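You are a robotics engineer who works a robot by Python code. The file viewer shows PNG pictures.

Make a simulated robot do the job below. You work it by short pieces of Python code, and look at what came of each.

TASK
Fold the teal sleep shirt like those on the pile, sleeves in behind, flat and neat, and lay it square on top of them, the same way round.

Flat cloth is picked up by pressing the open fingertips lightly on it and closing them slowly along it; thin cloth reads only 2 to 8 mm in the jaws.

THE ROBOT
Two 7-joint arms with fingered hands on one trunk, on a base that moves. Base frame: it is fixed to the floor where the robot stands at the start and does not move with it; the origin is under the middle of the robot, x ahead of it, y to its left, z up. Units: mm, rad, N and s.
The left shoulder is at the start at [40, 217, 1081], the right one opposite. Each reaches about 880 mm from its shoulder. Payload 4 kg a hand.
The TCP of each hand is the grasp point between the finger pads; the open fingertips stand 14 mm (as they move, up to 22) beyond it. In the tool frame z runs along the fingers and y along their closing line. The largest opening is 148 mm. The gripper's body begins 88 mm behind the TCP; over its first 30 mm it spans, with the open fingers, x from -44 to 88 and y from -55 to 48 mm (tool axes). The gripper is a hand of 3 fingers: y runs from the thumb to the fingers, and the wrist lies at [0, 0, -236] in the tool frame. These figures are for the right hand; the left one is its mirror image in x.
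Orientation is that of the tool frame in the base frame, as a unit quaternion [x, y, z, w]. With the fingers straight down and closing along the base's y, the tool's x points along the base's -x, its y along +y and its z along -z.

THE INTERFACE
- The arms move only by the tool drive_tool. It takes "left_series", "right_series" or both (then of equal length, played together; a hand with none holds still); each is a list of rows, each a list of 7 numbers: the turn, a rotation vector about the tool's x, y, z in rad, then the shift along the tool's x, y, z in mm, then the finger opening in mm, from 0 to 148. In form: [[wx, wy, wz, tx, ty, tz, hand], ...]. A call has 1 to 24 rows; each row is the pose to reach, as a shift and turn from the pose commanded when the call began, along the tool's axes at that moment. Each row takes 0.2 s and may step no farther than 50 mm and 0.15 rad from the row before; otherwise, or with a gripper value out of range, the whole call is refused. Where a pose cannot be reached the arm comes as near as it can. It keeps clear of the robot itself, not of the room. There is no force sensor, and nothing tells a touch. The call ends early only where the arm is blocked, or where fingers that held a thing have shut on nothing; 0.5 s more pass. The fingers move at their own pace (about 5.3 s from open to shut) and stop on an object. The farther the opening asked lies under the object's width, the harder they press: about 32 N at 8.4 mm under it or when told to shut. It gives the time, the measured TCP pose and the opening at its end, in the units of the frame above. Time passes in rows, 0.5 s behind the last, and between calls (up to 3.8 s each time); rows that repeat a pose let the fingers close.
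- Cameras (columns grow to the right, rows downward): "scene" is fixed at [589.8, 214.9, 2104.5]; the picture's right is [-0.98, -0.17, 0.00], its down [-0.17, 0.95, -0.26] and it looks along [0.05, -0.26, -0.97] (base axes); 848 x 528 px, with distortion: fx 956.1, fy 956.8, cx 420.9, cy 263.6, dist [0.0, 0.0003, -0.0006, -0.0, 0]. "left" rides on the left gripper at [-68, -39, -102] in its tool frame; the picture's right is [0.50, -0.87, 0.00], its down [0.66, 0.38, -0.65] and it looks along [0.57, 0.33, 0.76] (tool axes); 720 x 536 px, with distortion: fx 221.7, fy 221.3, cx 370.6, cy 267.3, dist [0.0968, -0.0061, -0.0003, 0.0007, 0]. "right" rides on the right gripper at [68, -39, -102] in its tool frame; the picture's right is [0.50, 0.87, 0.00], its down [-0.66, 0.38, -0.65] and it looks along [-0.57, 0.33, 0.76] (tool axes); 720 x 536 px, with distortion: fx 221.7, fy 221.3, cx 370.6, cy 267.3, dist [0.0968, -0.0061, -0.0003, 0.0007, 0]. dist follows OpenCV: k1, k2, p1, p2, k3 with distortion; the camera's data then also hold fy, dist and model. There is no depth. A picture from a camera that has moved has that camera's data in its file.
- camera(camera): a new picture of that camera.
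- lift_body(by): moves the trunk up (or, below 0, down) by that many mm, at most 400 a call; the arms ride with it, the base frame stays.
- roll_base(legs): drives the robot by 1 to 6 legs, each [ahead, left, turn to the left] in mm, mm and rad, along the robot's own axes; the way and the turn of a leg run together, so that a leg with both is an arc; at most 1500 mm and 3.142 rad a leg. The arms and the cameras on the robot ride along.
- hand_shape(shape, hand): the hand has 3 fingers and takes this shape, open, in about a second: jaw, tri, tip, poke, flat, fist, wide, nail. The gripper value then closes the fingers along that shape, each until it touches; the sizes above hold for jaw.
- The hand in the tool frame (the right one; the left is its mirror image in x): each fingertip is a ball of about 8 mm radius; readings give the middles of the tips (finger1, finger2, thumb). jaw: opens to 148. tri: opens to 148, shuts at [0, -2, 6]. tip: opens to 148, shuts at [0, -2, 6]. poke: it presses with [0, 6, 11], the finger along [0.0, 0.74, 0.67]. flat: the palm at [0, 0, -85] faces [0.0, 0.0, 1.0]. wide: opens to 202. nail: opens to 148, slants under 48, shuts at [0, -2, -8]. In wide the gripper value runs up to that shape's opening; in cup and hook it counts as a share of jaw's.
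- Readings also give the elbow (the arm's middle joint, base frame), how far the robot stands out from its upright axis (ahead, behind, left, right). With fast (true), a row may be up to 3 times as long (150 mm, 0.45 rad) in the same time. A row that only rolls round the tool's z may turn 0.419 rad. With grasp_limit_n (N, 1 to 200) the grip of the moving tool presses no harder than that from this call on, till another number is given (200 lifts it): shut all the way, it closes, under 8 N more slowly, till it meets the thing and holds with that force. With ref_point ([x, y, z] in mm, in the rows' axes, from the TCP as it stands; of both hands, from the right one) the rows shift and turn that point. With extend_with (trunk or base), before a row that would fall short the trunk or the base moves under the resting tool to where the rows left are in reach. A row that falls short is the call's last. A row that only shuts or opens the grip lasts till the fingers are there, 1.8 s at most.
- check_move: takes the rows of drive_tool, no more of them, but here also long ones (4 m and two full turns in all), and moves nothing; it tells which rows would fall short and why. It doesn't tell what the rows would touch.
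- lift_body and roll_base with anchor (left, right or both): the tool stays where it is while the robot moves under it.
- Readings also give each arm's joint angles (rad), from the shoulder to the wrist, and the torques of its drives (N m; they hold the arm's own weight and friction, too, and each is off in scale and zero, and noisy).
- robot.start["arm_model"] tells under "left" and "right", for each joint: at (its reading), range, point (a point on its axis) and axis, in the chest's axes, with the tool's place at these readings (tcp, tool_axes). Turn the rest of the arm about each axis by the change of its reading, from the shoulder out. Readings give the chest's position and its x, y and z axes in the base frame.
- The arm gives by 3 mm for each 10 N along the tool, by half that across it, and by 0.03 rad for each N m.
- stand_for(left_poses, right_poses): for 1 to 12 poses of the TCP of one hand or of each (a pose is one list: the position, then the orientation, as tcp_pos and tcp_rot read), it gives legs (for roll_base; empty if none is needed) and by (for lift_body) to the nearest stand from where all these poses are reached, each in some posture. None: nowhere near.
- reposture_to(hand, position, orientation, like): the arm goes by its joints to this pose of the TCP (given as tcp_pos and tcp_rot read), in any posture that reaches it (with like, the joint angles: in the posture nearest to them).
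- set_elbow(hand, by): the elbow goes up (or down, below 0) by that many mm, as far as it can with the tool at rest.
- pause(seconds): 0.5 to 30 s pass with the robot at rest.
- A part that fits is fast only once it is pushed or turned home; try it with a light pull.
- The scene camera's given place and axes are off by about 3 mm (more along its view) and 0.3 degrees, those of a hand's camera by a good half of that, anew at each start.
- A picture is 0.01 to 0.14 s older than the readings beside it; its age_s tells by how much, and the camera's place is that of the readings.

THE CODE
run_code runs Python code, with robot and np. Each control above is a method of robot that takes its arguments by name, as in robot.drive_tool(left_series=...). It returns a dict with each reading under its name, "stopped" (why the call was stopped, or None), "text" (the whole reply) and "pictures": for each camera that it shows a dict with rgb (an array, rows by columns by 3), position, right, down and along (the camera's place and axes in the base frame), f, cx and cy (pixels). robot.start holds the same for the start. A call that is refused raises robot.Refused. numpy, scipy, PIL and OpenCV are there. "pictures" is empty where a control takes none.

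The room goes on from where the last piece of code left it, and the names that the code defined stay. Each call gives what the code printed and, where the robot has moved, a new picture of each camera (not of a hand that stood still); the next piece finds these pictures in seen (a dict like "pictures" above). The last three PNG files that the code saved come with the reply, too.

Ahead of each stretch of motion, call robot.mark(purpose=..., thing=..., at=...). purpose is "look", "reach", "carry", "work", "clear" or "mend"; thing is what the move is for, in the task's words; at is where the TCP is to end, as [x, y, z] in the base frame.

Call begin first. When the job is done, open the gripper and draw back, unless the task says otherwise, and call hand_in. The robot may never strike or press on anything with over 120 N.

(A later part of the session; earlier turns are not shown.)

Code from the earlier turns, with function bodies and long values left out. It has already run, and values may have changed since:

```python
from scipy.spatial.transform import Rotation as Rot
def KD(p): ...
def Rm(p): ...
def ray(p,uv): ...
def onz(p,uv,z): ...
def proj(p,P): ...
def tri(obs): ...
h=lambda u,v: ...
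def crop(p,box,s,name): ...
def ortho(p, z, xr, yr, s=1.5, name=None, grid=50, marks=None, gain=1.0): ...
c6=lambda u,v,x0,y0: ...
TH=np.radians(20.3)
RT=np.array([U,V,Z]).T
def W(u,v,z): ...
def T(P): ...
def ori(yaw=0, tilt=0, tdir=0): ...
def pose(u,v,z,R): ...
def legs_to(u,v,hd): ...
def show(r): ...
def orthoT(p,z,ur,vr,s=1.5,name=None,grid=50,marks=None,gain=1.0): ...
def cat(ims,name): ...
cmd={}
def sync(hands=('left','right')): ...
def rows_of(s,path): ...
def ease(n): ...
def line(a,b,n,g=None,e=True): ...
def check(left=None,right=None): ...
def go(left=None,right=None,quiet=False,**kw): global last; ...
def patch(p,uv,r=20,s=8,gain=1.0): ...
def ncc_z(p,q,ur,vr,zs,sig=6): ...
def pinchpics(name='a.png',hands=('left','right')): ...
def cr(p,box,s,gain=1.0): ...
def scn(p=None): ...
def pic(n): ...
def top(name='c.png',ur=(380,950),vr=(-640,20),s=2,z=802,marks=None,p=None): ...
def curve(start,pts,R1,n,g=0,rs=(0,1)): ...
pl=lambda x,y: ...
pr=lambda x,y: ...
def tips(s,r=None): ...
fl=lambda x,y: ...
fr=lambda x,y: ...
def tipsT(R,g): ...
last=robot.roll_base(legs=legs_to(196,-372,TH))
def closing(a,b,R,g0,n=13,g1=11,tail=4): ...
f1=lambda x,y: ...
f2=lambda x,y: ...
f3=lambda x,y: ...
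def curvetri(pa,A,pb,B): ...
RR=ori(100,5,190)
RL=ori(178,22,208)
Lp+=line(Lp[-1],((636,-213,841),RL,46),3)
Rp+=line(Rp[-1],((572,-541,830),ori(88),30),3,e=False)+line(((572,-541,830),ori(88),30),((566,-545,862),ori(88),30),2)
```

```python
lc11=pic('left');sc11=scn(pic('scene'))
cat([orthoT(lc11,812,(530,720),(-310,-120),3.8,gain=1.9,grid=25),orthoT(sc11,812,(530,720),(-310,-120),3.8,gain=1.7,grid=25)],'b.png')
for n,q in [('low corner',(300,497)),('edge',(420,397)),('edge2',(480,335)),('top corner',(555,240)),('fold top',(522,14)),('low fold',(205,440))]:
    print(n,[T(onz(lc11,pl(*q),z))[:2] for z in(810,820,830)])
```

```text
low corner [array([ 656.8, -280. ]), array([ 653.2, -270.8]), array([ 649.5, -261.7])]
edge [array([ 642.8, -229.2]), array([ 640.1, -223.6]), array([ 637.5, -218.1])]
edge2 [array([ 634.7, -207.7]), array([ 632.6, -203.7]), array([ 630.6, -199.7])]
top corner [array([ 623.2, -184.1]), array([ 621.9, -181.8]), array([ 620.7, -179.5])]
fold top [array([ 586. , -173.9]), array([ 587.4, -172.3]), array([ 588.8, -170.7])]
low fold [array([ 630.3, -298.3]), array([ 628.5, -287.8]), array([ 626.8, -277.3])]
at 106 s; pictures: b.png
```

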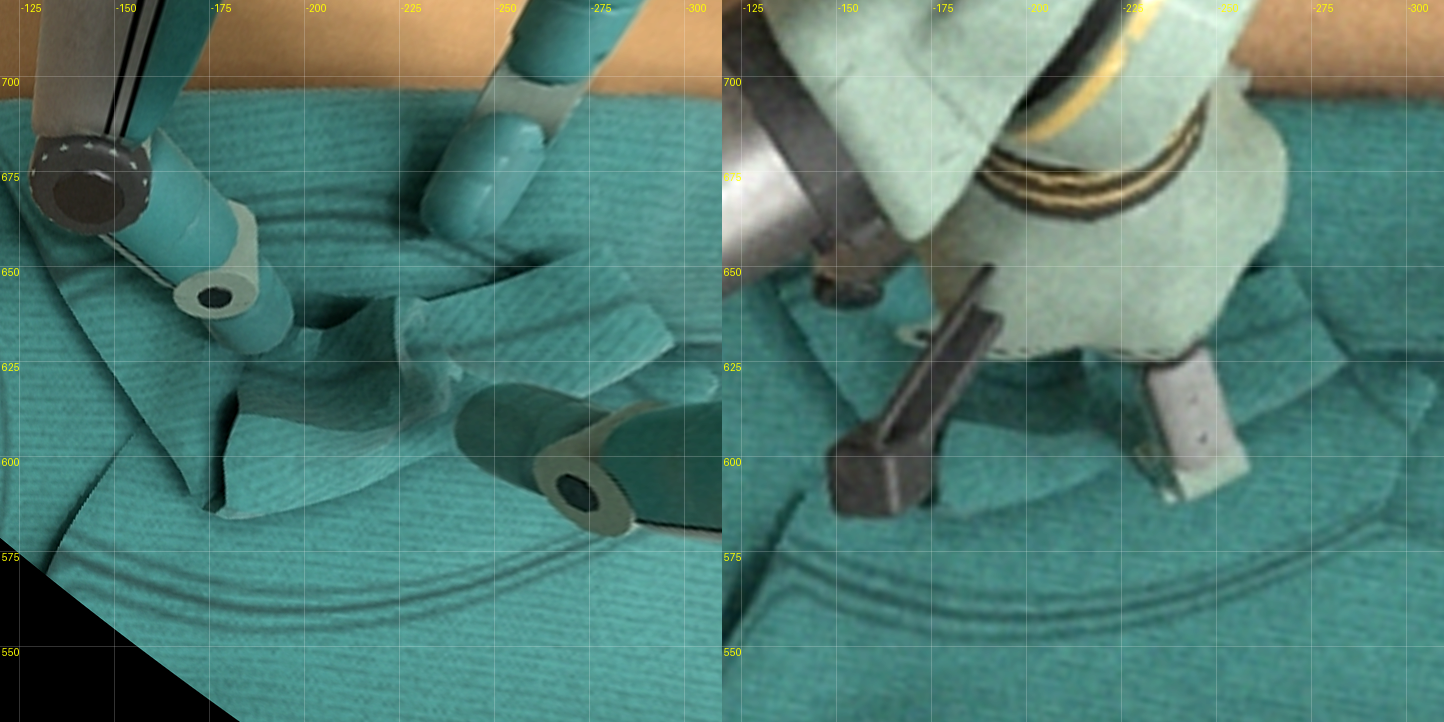

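```python
RL=ori(174,22,204);offl=tipsT(RL,46)[[0,2]].mean(0)
Lp=line(cmd['left'],(np.array([662,-214,826])-offl,RL,46),2)
Lp+=line(Lp[-1],(np.array([659,-216,819.3])-offl,RL,46),2,e=False)
Lp+=line(Lp[-1],(np.array([607,-234,820.5])-offl,RL,46),7)
robot.mark(purpose='work',thing='smooth the far sleeve flat',at=list(map(float,W(545,-255,832))))
go(Lp,None);pinchpics(hands=('left',));top(ur=(430,820));print(tips('left'))
```

```text
stopped None t 109.0 base [ 196.1 -371.7] 20.4 chest z 1080.5
left tcp [ 595.7 -238.9  831.8] gap 46.8 tips [[-27.5, 15.8, 5.4], [27.1, 15.2, 6.0], [0.5, -31.2, 5.3]] 
   q [1.299, 0.632, -1.272, 1.862, -2.107, 2.152, 1.969] tq [23.05, 0.71, 9.3, 1.32, 0.62, 0.18, -0.2] elbow [ 540.1   39.  1006. ]
right tcp [ 566.4 -544.8  861.5] gap 30.1 tips [[20.8, 12.2, 5.7], [-20.3, 10.1, 5.5], [-0.6, -22.6, 6.1]] 
   q [1.672, 0.777, -1.627, 2.302, -2.1, 1.859, 0.969] tq [11.64, -3.74, 3.8, 0.54, -0.17, -0.14, -0.08] elbow [ 519.7 -820.3 1108. ]
left meas-cmd [-0.2  0.  -0.1] rot err 0.003
right meas-cmd [ 0.4  0.2 -0.5] rot err 0.003
[[ 567.  -251.7  838.7]
 [ 618.  -258.2  820.3]
 [ 596.5 -209.2  820.9]]
at 109 s; pictures: scene, left, a.png, c.png
```

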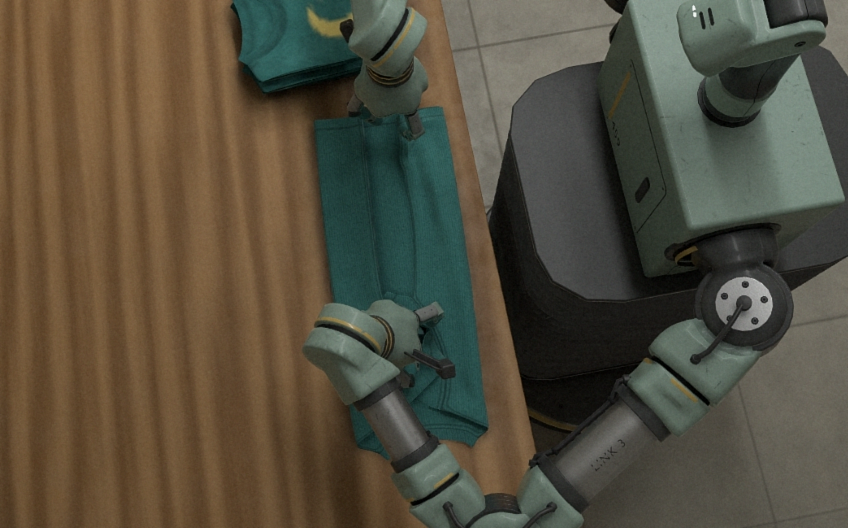

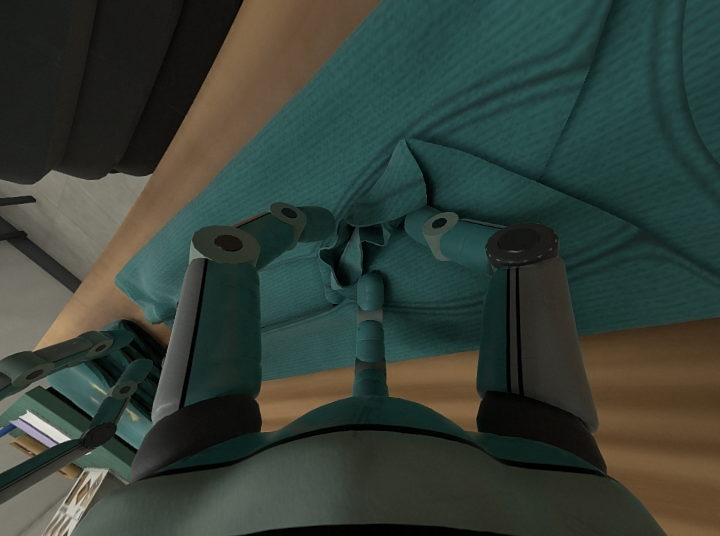

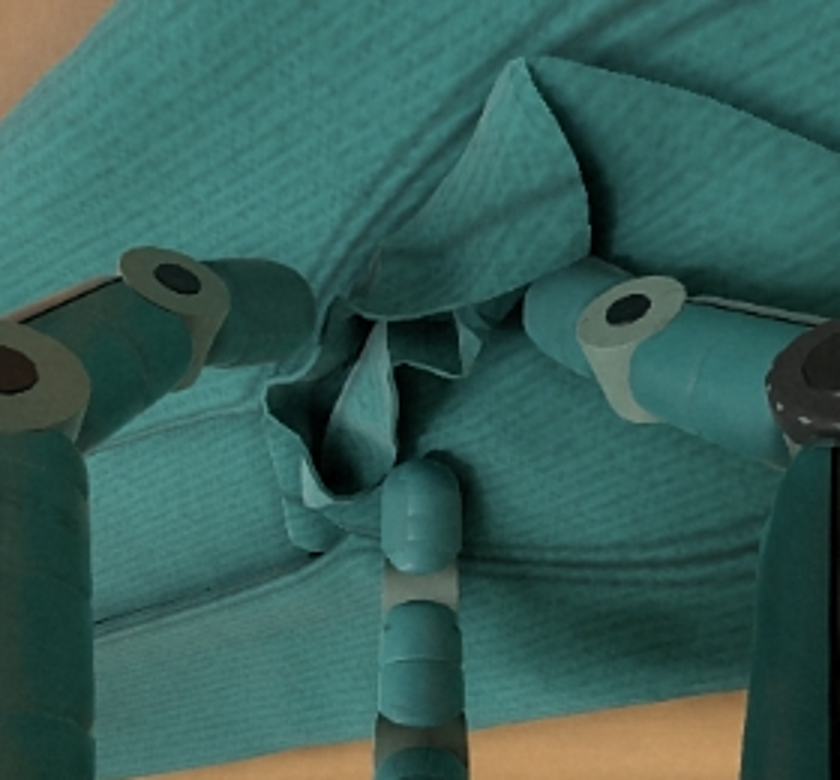

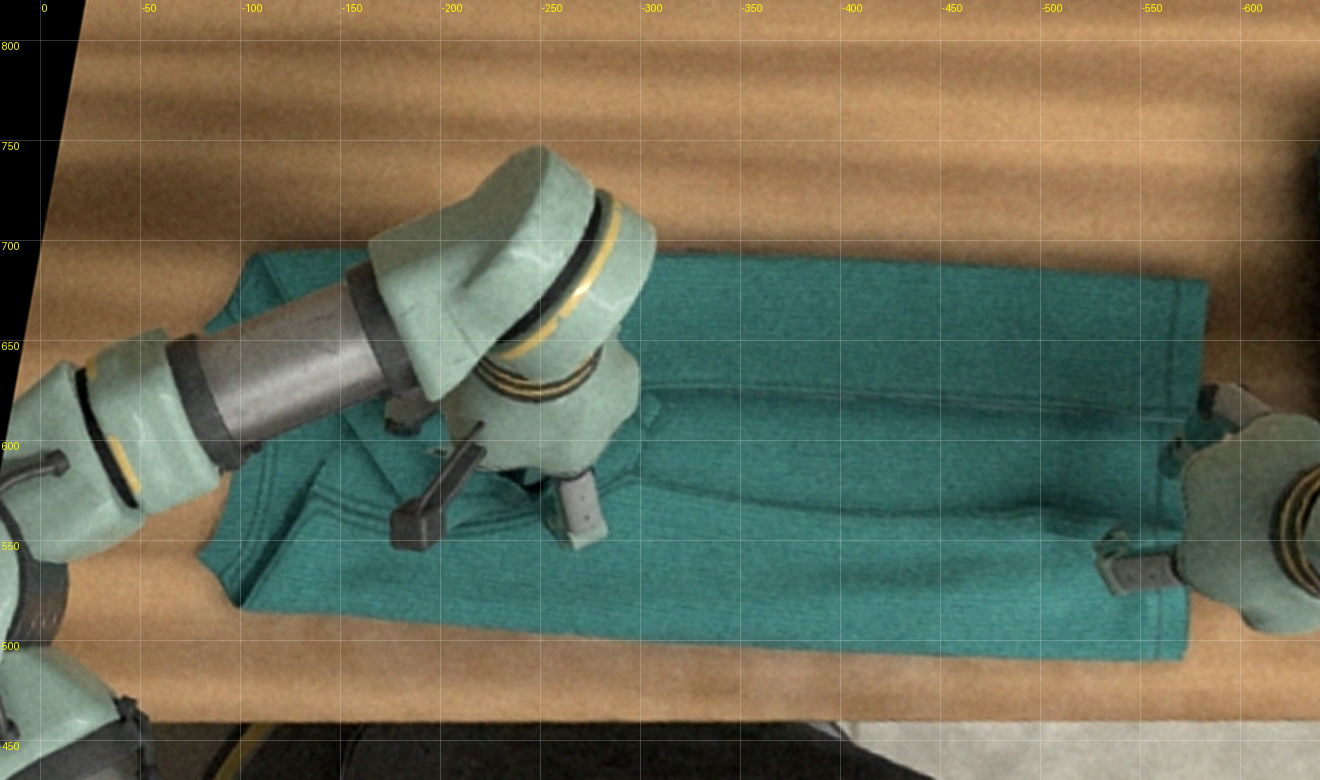

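```python
Lp=line(cmd['left'],(np.array([548,-253,821.5])-offl,RL,46),8)
Lp+=line(Lp[-1],(np.array([545,-250,880])-offl,RL,46),4)
go(Lp,None);pinchpics(hands=('left',));top(ur=(430,820))
```

```text
stopped None t 112.0 base [ 196.1 -371.7] 20.4 chest z 1080.5
left tcp [ 533.3 -255.3  891. ] gap 46.8 tips [[-27.5, 15.8, 5.4], [27.1, 15.2, 6.0], [0.5, -31.2, 5.3]] 
   q [1.333, 0.621, -1.147, 2.107, -2.018, 2.227, 2.213] tq [22.73, 0.35, 8.7, 0.08, 0.7, 0.31, -0.27] elbow [ 544.8   37.3 1020. ]
right tcp [ 566.4 -544.8  861.5] gap 30.1 tips [[20.8, 12.2, 5.7], [-20.3, 10.1, 5.5], [-0.6, -22.6, 6.1]] 
   q [1.672, 0.777, -1.627, 2.302, -2.1, 1.859, 0.969] tq [11.63, -3.41, 3.72, 0.41, -0.16, -0.11, -0.08] elbow [ 519.7 -820.3 1108. ]
left meas-cmd [-0.7 -0.3 -0.4] rot err 0.003
right meas-cmd [ 0.4  0.2 -0.5] rot err 0.003
at 112 s; pictures: scene, left, a.png, c.png
```

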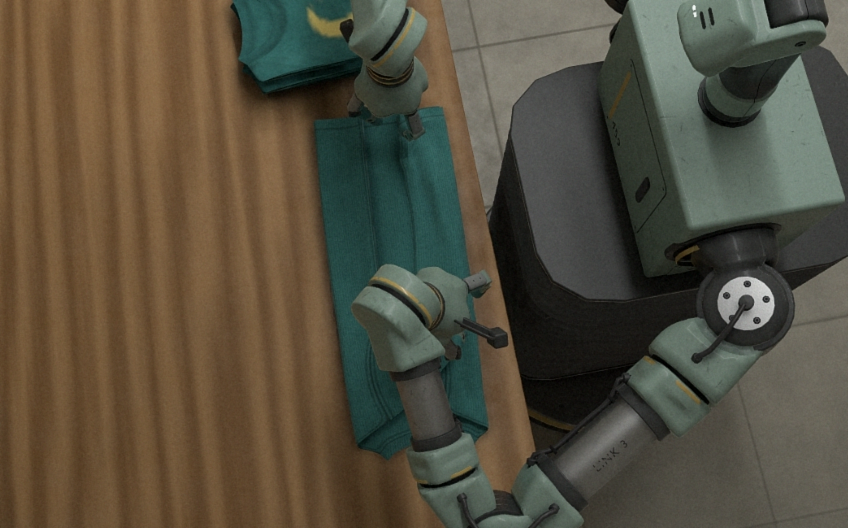

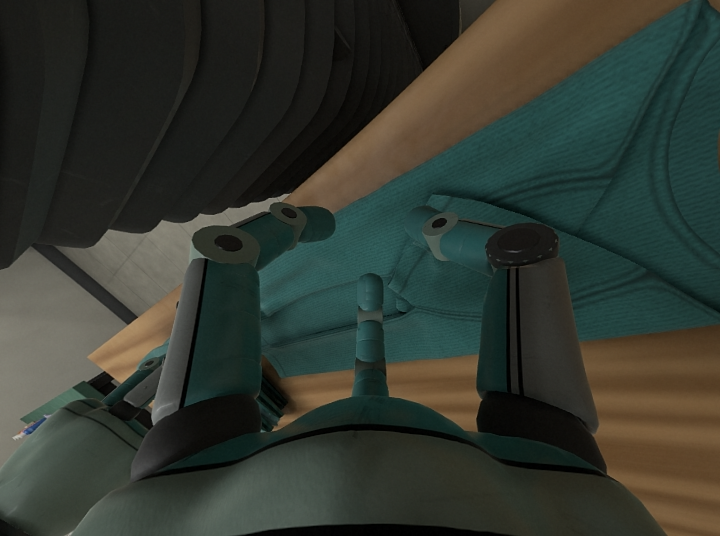

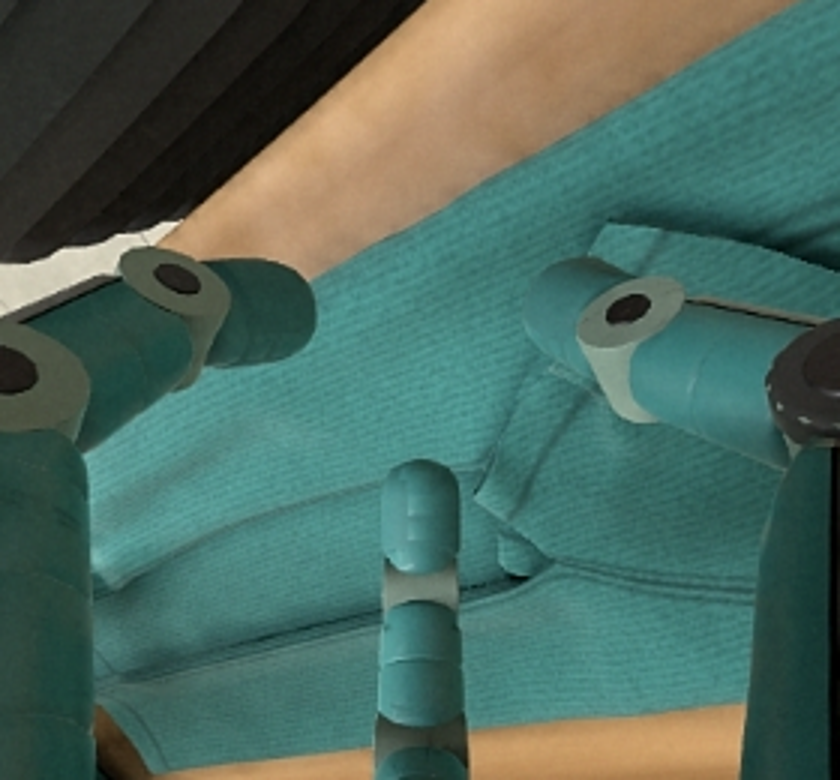

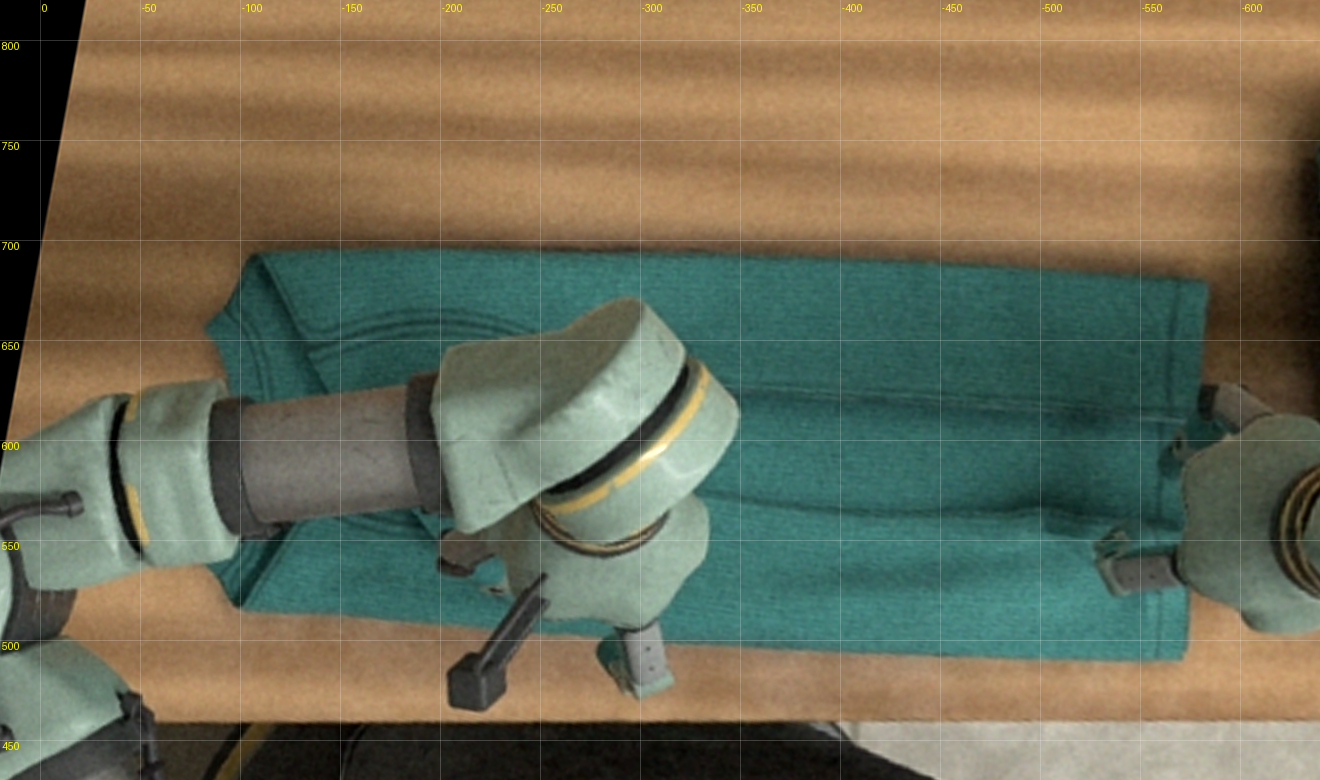

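```python
def virt(path,stand):
    x,y,h0=last['robot x, y, heading'];b0=np.array([x,y,0]);b1=W(stand[0],stand[1],0);h1=TH+np.radians(stand[2])
    Q=Rot.from_euler('z',h0-h1)
    return [(T(Q.apply(W(*p)-b1)+b0),Q*R,g) for p,R,g in path]
def dense(keys,n):
    out=[keys[0]]
    for a,b in zip(keys,keys[1:]):out+=line(a,b,n,e=False)
    return out
KL=[((672,-535,900),ori(-30),60),((677,-542,815),ori(-30),60),((672,-340,945),ori(-30),0),((680,-180,845),ori(-30),0),((675,-205,835),ori(-60,20,90),40),((675,-90,835),ori(-60,20,90),40),((690,-335,820),ori(-30),60),((675,-170,1090),ori(-30),0)]
KR=[((498,-527,900),ori(30),60),((493,-530,815),ori(30),60),((516,-333,945),ori(30),0),((525,-175,845),ori(30),0),((530,-200,835),ori(60,20,90),40),((530,-85,835),ori(60,20,90),40),((500,-330,820),ori(30),60),((517,-165,1090),ori(30),0)]
for st in [(150,-400,0),(160,-300,-20),(170,-230,-30),(170,-170,-40),(140,-260,-25)]:
    l=virt(KL,st);r=virt(KR,st)
    mid_l=line(cmd['left'],l[0],3,e=False)[:2];mid_r=line(cmd['right'],r[0],3,e=False)[:2]
    print('==',st)
    try:
        res=robot.check_move(left_series=rows_of('left',mid_l+l),right_series=rows_of('right',mid_r+r));print(res['text'][:900])
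    except Exception as e:print(e)
```

```text
== (150, -400, 0)
left hand would fall short: row 2, 3, 4, 5, 6, 7, 8, 9, 10 (row 2: joint 5, 7 at its end (1 is at the shoulder); short by 66.0 mm and 0.593 rad; another posture of the arm reaches the last pose; with extend_with the robot looks for a place from which the rows are in reach)
right hand would fall short: row 6, 7, 8, 9, 10 (row 6: the arm would meet the other arm; short by 88.0 mm and 0.0 rad; no clear posture reaches the last pose from here; it does with the base 71.0 mm ahead and 71.0 to the left; with extend_with the robot looks for a place from which the rows are in reach)
left fingertips at the last pose, as now bent (base frame): [[754.0, 129.0, 1084.0], [700.0, 137.0, 1084.0], [719.0, 87.0, 1084.0]]
right fingertips at the last pose, as now bent (base frame): [[553.0, 60.0, 1084.0], [580.0, 90.0, 1084.0], [593.0, 53.0, 1084.0]]
== (160, -300, -20)
left hand would fall short: row 2, 3, 4, 5, 6, 7, 8, 9, 10 (row 2: joint 5, 7 at its end (1 is at the shoulder); short by 61.0 mm and 0.698 rad; another posture of the arm reaches the last pose; with extend_with the robot looks for a place from which the rows are in reach)
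right hand would fall short: row 6, 7, 8, 9, 10 (row 6: the arm would meet the other arm; short by 59.0 mm and 0.0 rad; no clear posture reaches the last pose from here; it does with the base 71.0 mm ahead and 71.0 to the left; it does with the tool turned by [0.087, 0.244, 0.0] rad about the base axes; with extend_with the robot looks for a place from which the rows are in reach)
left fingertips at the last pose, as now bent (base frame): [[644.0, 173.0, 1084.0], [591.0, 162.0, 1084.0], [626.0, 122.0, 1084.0]]
right fingertips at the last pose, as now bent (base frame): [[480.0, 39.0, 1084.0], [494.0, 76.0, 1084.0], [
== (170, -230, -30)
left hand would fall short: row 7, 8, 9 (row 7: joint 5, 7 at its end (1 is at the shoulder); short by 7.0 mm and 1.187 rad; another posture of the arm reaches the last pose; with extend_with the robot looks for a place from which the rows are in reach)
right hand would fall short: row 8, 9, 10 (row 8: joint 2 at its end (1 is at the shoulder); short by 12.0 mm and 0.017 rad; no clear posture reaches the last pose from here; it does with the base 71.0 mm ahead and 71.0 to the left; it does with the tool turned by [0.052, 0.262, 0.0] rad about the base axes; with extend_with the robot looks for a place from which the rows are in reach)
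left fingertips at the last pose, as now bent (base frame): [[608.0, 171.0, 1084.0], [557.0, 151.0, 1084.0], [599.0, 118.0, 1084.0]]
right fingertips at the last pose, as now bent (base frame): [[469.0, 10.0, 1084.0], [477.0, 50.0, 1084.0], [507.0, 24.0, 10
== (170, -170, -40)
left hand would fall short: row 7, 8, 9 (row 7: joint 5, 7 at its end (1 is at the shoulder); short by 7.0 mm and 1.274 rad; another posture of the arm reaches the last pose; with extend_with the robot looks for a place from which the rows are in reach)
right hand would fall short: row 8, 9, 10 (row 8: joint 2 at its end (1 is at the shoulder); short by 13.0 mm and 0.0 rad; no clear posture reaches the last pose from here; it does with the base 71.0 mm ahead and 71.0 to the left; it does with the tool turned by [0.0, 0.262, 0.0] rad about the base axes; with extend_with the robot looks for a place from which the rows are in reach)
left fingertips at the last pose, as now bent (base frame): [[577.0, 186.0, 1084.0], [531.0, 158.0, 1084.0], [577.0, 132.0, 1084.0]]
right fingertips at the last pose, as now bent (base frame): [[468.0, 3.0, 1084.0], [469.0, 43.0, 1084.0], [503.0, 24.0, 1084.0]
== (140, -260, -25)
left hand would fall short: row 7, 8, 9 (row 7: joint 5, 7 at its end (1 is at the shoulder); short by 7.0 mm and 1.047 rad; another posture of the arm reaches the last pose; with extend_with the robot looks for a place from which the rows are in reach)
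right hand would fall short: row 6, 7, 8, 9, 10 (row 6: joint 2 at its end (1 is at the shoulder); short by 8.0 mm and 0.0 rad; no clear posture reaches the last pose from here; it does with the base 71.0 mm ahead and 71.0 to the left; it does with the tool turned by [0.07, 0.262, 0.0] rad about the base axes; with extend_with the robot looks for a place from which the rows are in reach)
left fingertips at the last pose, as now bent (base frame): [[646.0, 186.0, 1084.0], [594.0, 171.0, 1084.0], [632.0, 134.0, 1084.0]]
right fingertips at the last pose, as now bent (base frame): [[494.0, 38.0, 1084.0], [505.0, 77.0, 1084.0], [533.0, 49.0,
at 112 s; pictures: scene
```

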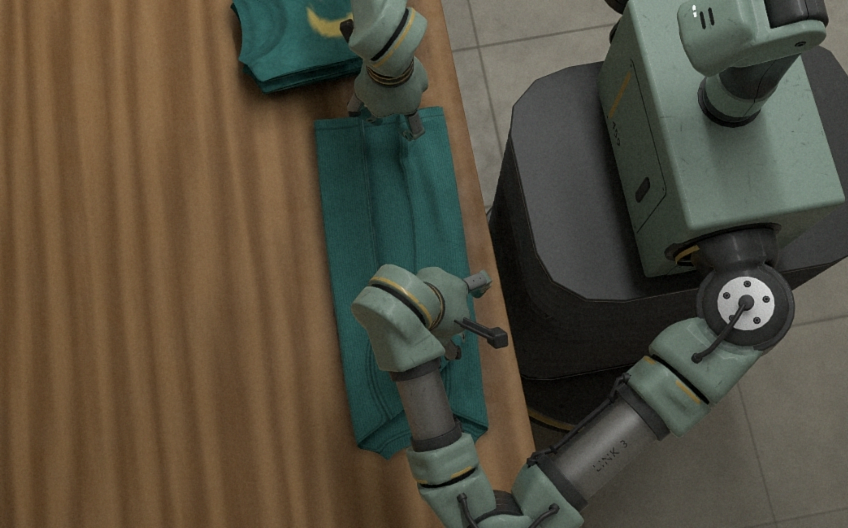

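```python
import re
def trial(st,KL,KR,pre=None):
    l=virt(KL,st);r=virt(KR,st)
    ml=[(np.array([620,-230,930.]),ori(110),50),(np.array([700,-260,930.]),ori(55),50)];mr=[(np.array([600,-560,900.]),ori(80),50),(np.array([640,-560,900.]),ori(75),50)]
    res=robot.check_move(left_series=rows_of('left',ml+l),right_series=rows_of('right',mr+r))
    print('==',st,'\n'.join(x[:230] for x in res['text'].split('\n') if 'fingertips' not in x))
KL2=KL[:6]+[((680,-200,900),ori(-45),50)]+KL[6:];KR2=KR[:6]+[((520,-200,900),ori(45),50)]+KR[6:]
for st in [(170,-170,-40),(175,-140,-42),(180,-150,-38),(180,-120,-46),(185,-160,-35),(185,-100,-50),(160,-150,-40)]:
    trial(st,KL2,KR2)
```

```text
== (170, -170, -40) left hand would fall short: row 7, 8, 9 (row 7: joint 5, 7 at its end (1 is at the shoulder); short by 7.0 mm and 1.274 rad; another posture of the arm reaches the last pose; with extend_with the robot looks for a place from which
right hand would fall short: row 8, 9, 11 (row 8: joint 2 at its end (1 is at the shoulder); short by 13.0 mm and 0.0 rad; no clear posture reaches the last pose from here; it does with the base 71.0 mm ahead and 71.0 to the left;
== (175, -140, -42) left hand would fall short: row 7, 8, 9 (row 7: joint 5, 7 at its end (1 is at the shoulder); short by 7.0 mm and 1.326 rad; another posture of the arm reaches the last pose; with extend_with the robot looks for a place from which
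right hand would fall short: row 11 (row 11: the arm would meet the robot's body; short by 4.0 mm and 0.0 rad; the last pose is in reach with the trunk moved by 50.0 mm; with extend_with the robot looks for a place from which the 
== (180, -150, -38) left hand would fall short: row 7, 8, 9, 10 (row 7: joint 5, 7 at its end (1 is at the shoulder); short by 7.0 mm and 1.309 rad; another posture of the arm reaches the last pose; with extend_with the robot looks for a place from w
== (180, -120, -46) left hand would fall short: row 7, 8, 9 (row 7: joint 5, 7 at its end (1 is at the shoulder); short by 8.0 mm and 1.344 rad; another posture of the arm reaches the last pose; with extend_with the robot looks for a place from which
right hand would fall short: row 11 (row 11: the arm would meet the robot's body; short by 7.0 mm and 0.0 rad; the last pose is in reach with the trunk moved by 50.0 mm; with extend_with the robot looks for a place from which the 
== (185, -160, -35) left hand would fall short: row 7, 8, 9, 10 (row 7: joint 5, 7 at its end (1 is at the shoulder); short by 7.0 mm and 1.309 rad; another posture of the arm reaches the last pose; with extend_with the robot looks for a place from w
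== (185, -100, -50) left hand would fall short: row 7, 8, 9 (row 7: joint 5, 7 at its end (1 is at the shoulder); short by 8.0 mm and 1.396 rad; another posture of the arm reaches the last pose; with extend_with the robot looks for a place from which
right hand would fall short: row 11 (row 11: the arm would meet the robot's body; short by 10.0 mm and 0.0 rad; the last pose is in reach with the trunk moved by 50.0 mm; with extend_with the robot looks for a place from which the
== (160, -150, -40) left hand would fall short: row 7, 8, 9 (row 7: joint 5, 7 at its end (1 is at the shoulder); short by 7.0 mm and 1.257 rad; another posture of the arm reaches the last pose; with extend_with the robot looks for a place from which
right hand would fall short: row 11 (row 11: the arm would meet the robot's body; short by 11.0 mm and 0.0 rad; the last pose is in reach with the trunk moved by 50.0 mm; with extend_with the robot looks for a place from which the
at 112 s; pictures: scene
```

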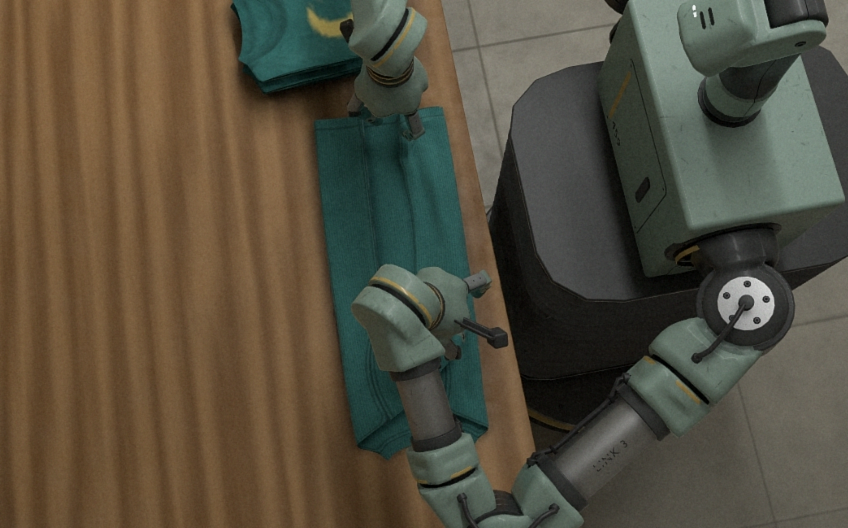

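```python
robot.mark(purpose='reach',thing='hem corners of the folded strip',at=list(map(float,W(493,-529,817))))
last=robot.roll_base(legs=legs_to(183,-148,TH-np.radians(40)));show(last);sync()
cmd['left']=(cmd['left'][0],cmd['left'][1],46);cmd['right']=(cmd['right'][0],cmd['right'][1],30)
for s in cmd:
    y=RT.T@cmd[s][1].apply([0,1,0]);print(s,'yaw',np.degrees(np.arctan2(y[1],y[0]))-90)
top(ur=(400,820))
```

```text
stopped None t 114.7 base [ 181.3 -150.3] -19.3 chest z 1080.5
left tcp [ 515.1 -274.4  891.2] gap 46.8 tips [[-27.5, 15.8, 5.4], [27.1, 15.2, 6.0], [0.5, -31.2, 5.3]] 
   q [1.333, 0.621, -1.147, 2.107, -2.018, 2.229, 2.213] tq [21.57, 0.64, 8.28, 0.1, 0.55, 0.16, -0.28] elbow [ 711.3  -57.3 1020. ]
right tcp [ 354.5 -518.   861.8] gap 30.1 tips [[20.8, 12.2, 5.7], [-20.3, 10.1, 5.5], [-0.6, -22.6, 6.1]] 
   q [1.672, 0.777, -1.627, 2.302, -2.1, 1.859, 0.969] tq [11.5, -3.71, 3.63, 0.24, -0.15, -0.14, -0.13] elbow [ 142.1 -699.7 1108. ]
left yaw -223.8791018717962
right yaw 48.192075944535105
at 115 s; pictures: scene, right, left, c.png
```

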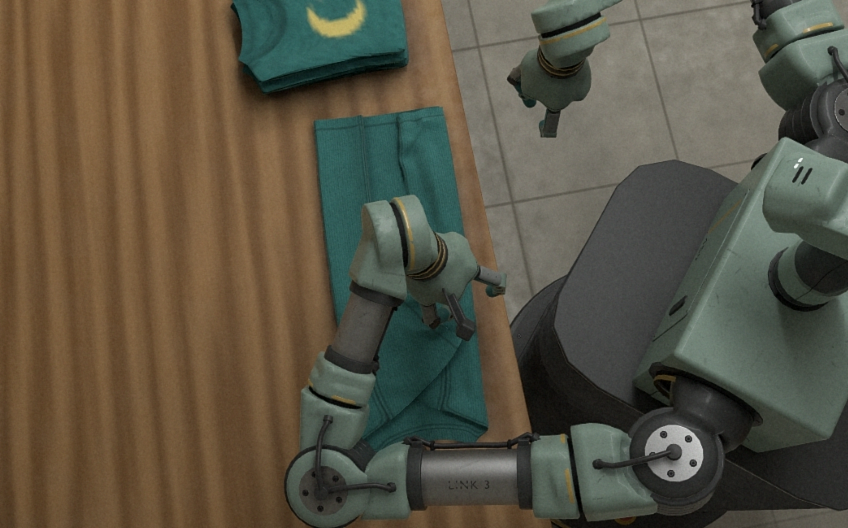

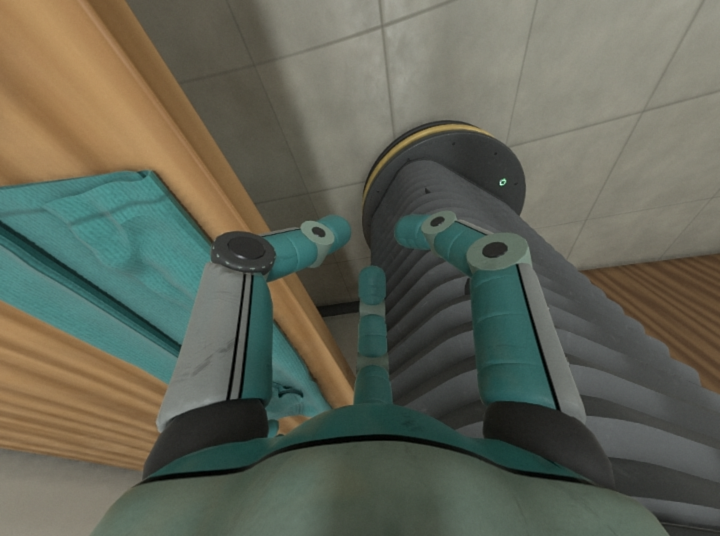

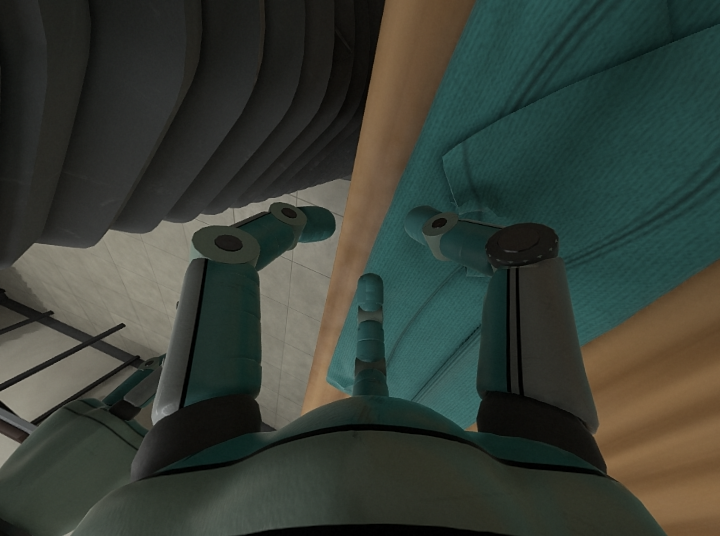

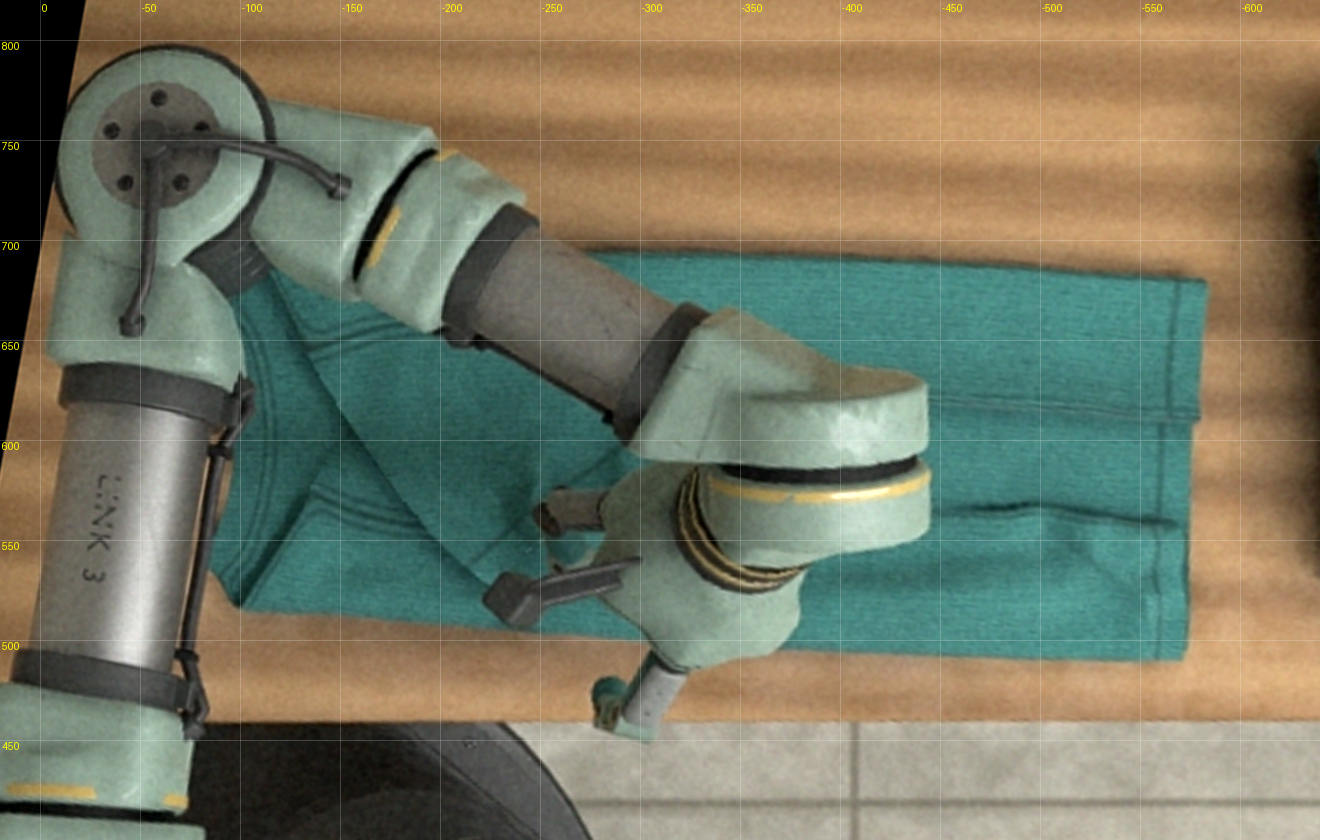

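```python
n=22;Lp=[];Rp=[]
a=cmd['left'][0];b=np.array([678,-541,852.])
R0=cmd['left'][1];Rg=ori(134.3,22,164.3);dR=(Rg.inv()*R0).as_rotvec()
for i,t in enumerate(ease(n)):
    s=(i+1)/n
    p=a+(b-a)*t+np.array([45,20,22])*np.sin(np.pi*t)
    Lp.append((p,ori(134.3-167.3*s,22*(1-s),164.3)*Rot.from_rotvec(dR*(1-s)),64))
Rp=curve(cmd['right'],[(420,-526,868),(493,-528,852)],ori(27),n,g=64)
check(Lp,Rp);go(Lp,Rp)
cat([orthoT(pic('left'),805,(580,760),(-620,-440),4,gain=1.8,grid=25),orthoT(pic('right'),805,(430,610),(-620,-440),4,gain=1.2,grid=25)],'b.png')
```

```text
every row is in reach
left fingertips at the last pose, as now bent (base frame): [[853.0, -263.0, 846.0], [800.0, -252.0, 846.0], [817.0, -303.0, 846.0]]
right fingertips at the last pose, as now bent (base frame): [[623.0, -331.0, 846.0], [651.0, -303.0, 846.0], [662.0, -340.0, 846.0]]
stopped None t 120.0 base [ 181.3 -150.3] -19.3 chest z 1080.5
left tcp [ 677.8 -543.   852.4] gap 64.1 tips [[-34.4, 19.8, 5.9], [33.6, 19.5, 6.2], [0.4, -40.6, 6.2]] 
   q [1.658, -0.012, -1.773, 0.761, -1.927, 1.798, -1.257] tq [31.21, -0.09, 6.04, -1.23, 0.29, 0.1, -0.27] elbow [ 611.5 -266.7 1107. ]
right tcp [ 492.4 -528.8  851.7] gap 63.5 tips [[34.6, 19.4, 6.2], [-35.5, 20.4, 6.7], [0.2, -40.1, 6.4]] 
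   q [1.625, 0.469, -1.616, 1.799, -2.131, 1.874, 1.131] tq [14.53, -2.51, 4.62, 0.75, -0.13, -0.13, -0.11] elbow [ 247.9 -664.3 1098. ]
left meas-cmd [-0.2 -2.   0.4] rot err 0.002
right meas-cmd [-0.6 -0.8 -0.3] rot err 0.006
at 120 s; pictures: scene, right, left, b.png
```

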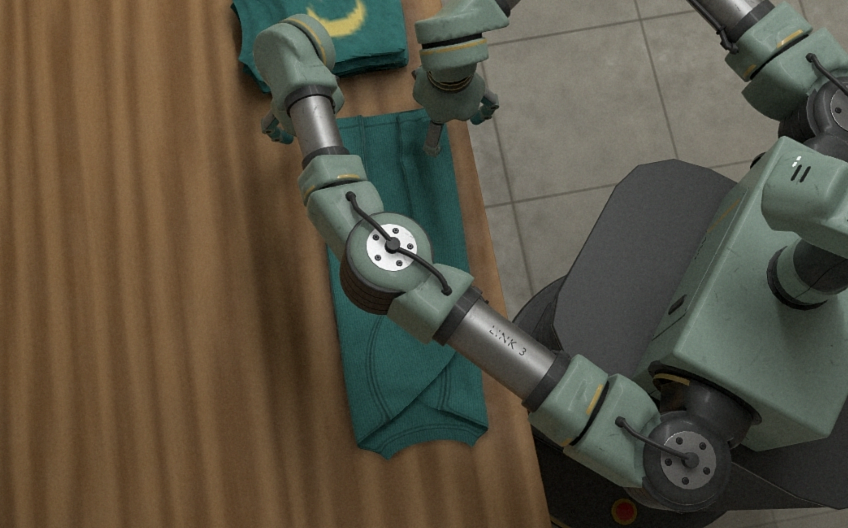

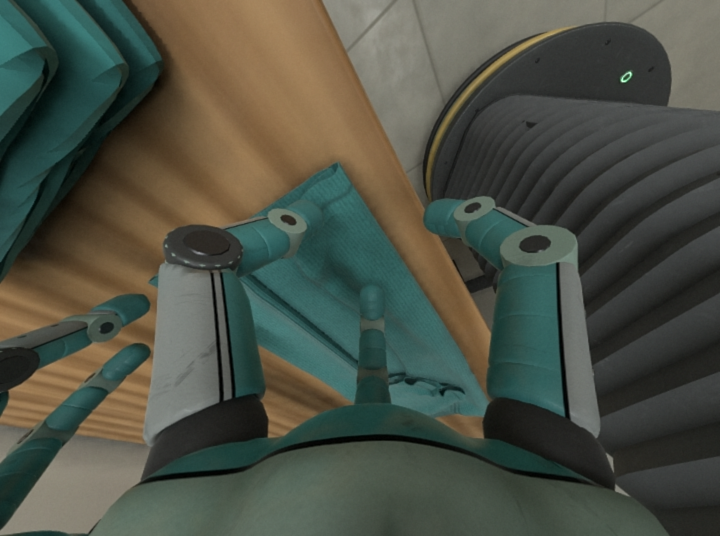

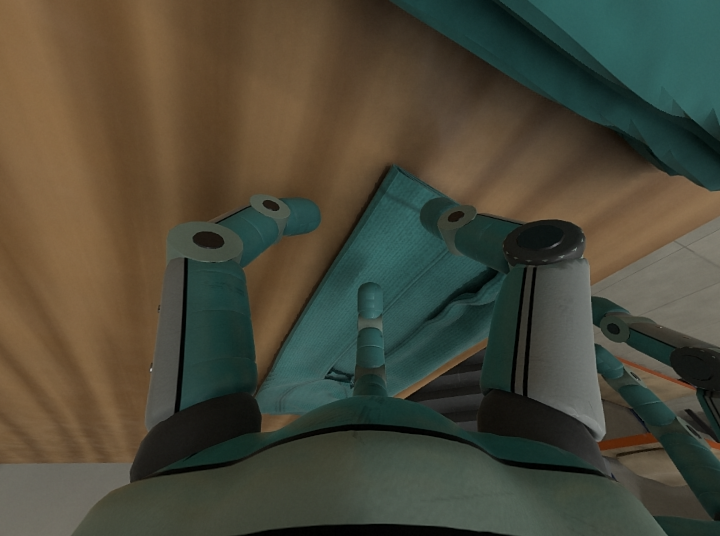

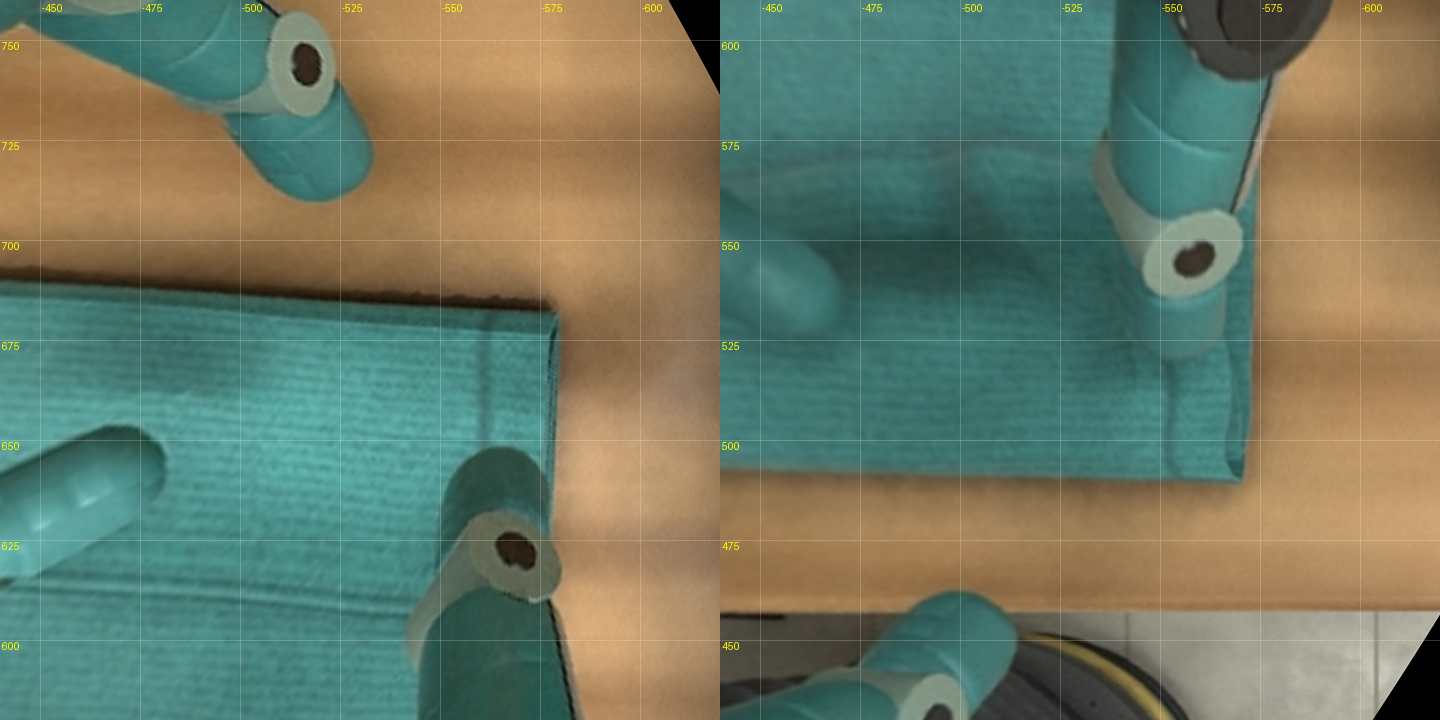

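```python
aL=(681,-532,816.5);aR=(495,-524.5,816.8)
Lp=line(cmd['left'],(aL,ori(-33),64),5);Rp=line(cmd['right'],(aR,ori(27),64),5)
go(Lp,Rp)
Lp=closing(aL,(669,-509,815),ori(-33),64,n=16,g1=14,tail=4);Rp=closing(aR,(509,-502.5,815.3),ori(27),64,n=16,g1=14,tail=4)
go(Lp,Rp,grasp_limit_n=6);pinchpics();top(ur=(400,820))
```

```text
stopped None t 121.6 base [ 181.3 -150.3] -19.3 chest z 1080.6
left tcp [ 680.8 -533.5  818.3] gap 64.3 tips [[-34.4, 19.8, 5.9], [33.6, 19.5, 6.2], [0.4, -40.6, 6.2]] 
   q [1.604, 0.026, -1.773, 0.82, -1.941, 1.731, -1.203] tq [27.95, -0.58, 5.97, -1.02, 0.21, 0.22, -0.31] elbow [ 621.2 -257.5 1087. ]
right tcp [ 494.9 -525.1  818.4] gap 63.7 tips [[34.6, 19.4, 6.2], [-34.6, 20.6, 6.3], [0.2, -40.1, 6.4]] 
   q [1.56, 0.459, -1.634, 1.794, -2.176, 1.824, 1.166] tq [12.38, -2.95, 3.61, 1.23, -0.12, -0.22, -0.05] elbow [ 251.8 -662.5 1076. ]
left meas-cmd [-0.2 -1.5  1.8] rot err 0.002
right meas-cmd [-0.1 -0.6  1.6] rot err 0.004
stopped None t 126.2 base [ 181.3 -150.3] -19.3 chest z 1079.7
left tcp [ 668.8 -510.1  816.9] gap 19.8 tips [[-8.8, 5.8, 2.9], [10.5, 6.0, 3.1], [-0.1, -15.5, 3.7]] 
   q [1.602, 0.127, -1.735, 1.049, -1.998, 1.733, -1.072] tq [27.02, -0.19, 6.48, -0.51, 0.19, 0.24, -0.27] elbow [ 645.6 -229.2 1087. ]
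right tcp [ 508.7 -503.2  816.7] gap 21.2 tips [[11.3, 5.9, 3.3], [-10.2, 5.9, 3.2], [-0.6, -15.8, 4.4]] 
   q [1.555, 0.396, -1.63, 1.772, -2.183, 1.831, 1.204] tq [12.67, -3.48, 3.63, 0.83, -0.07, -0.25, -0.09] elbow [ 271.2 -650.5 1073. ]
left meas-cmd [-0.2 -1.1  1.9] rot err 0.004
right meas-cmd [-0.3 -0.7  1.4] rot err 0.005
at 126 s; pictures: scene, right, left, a.png, c.png
```

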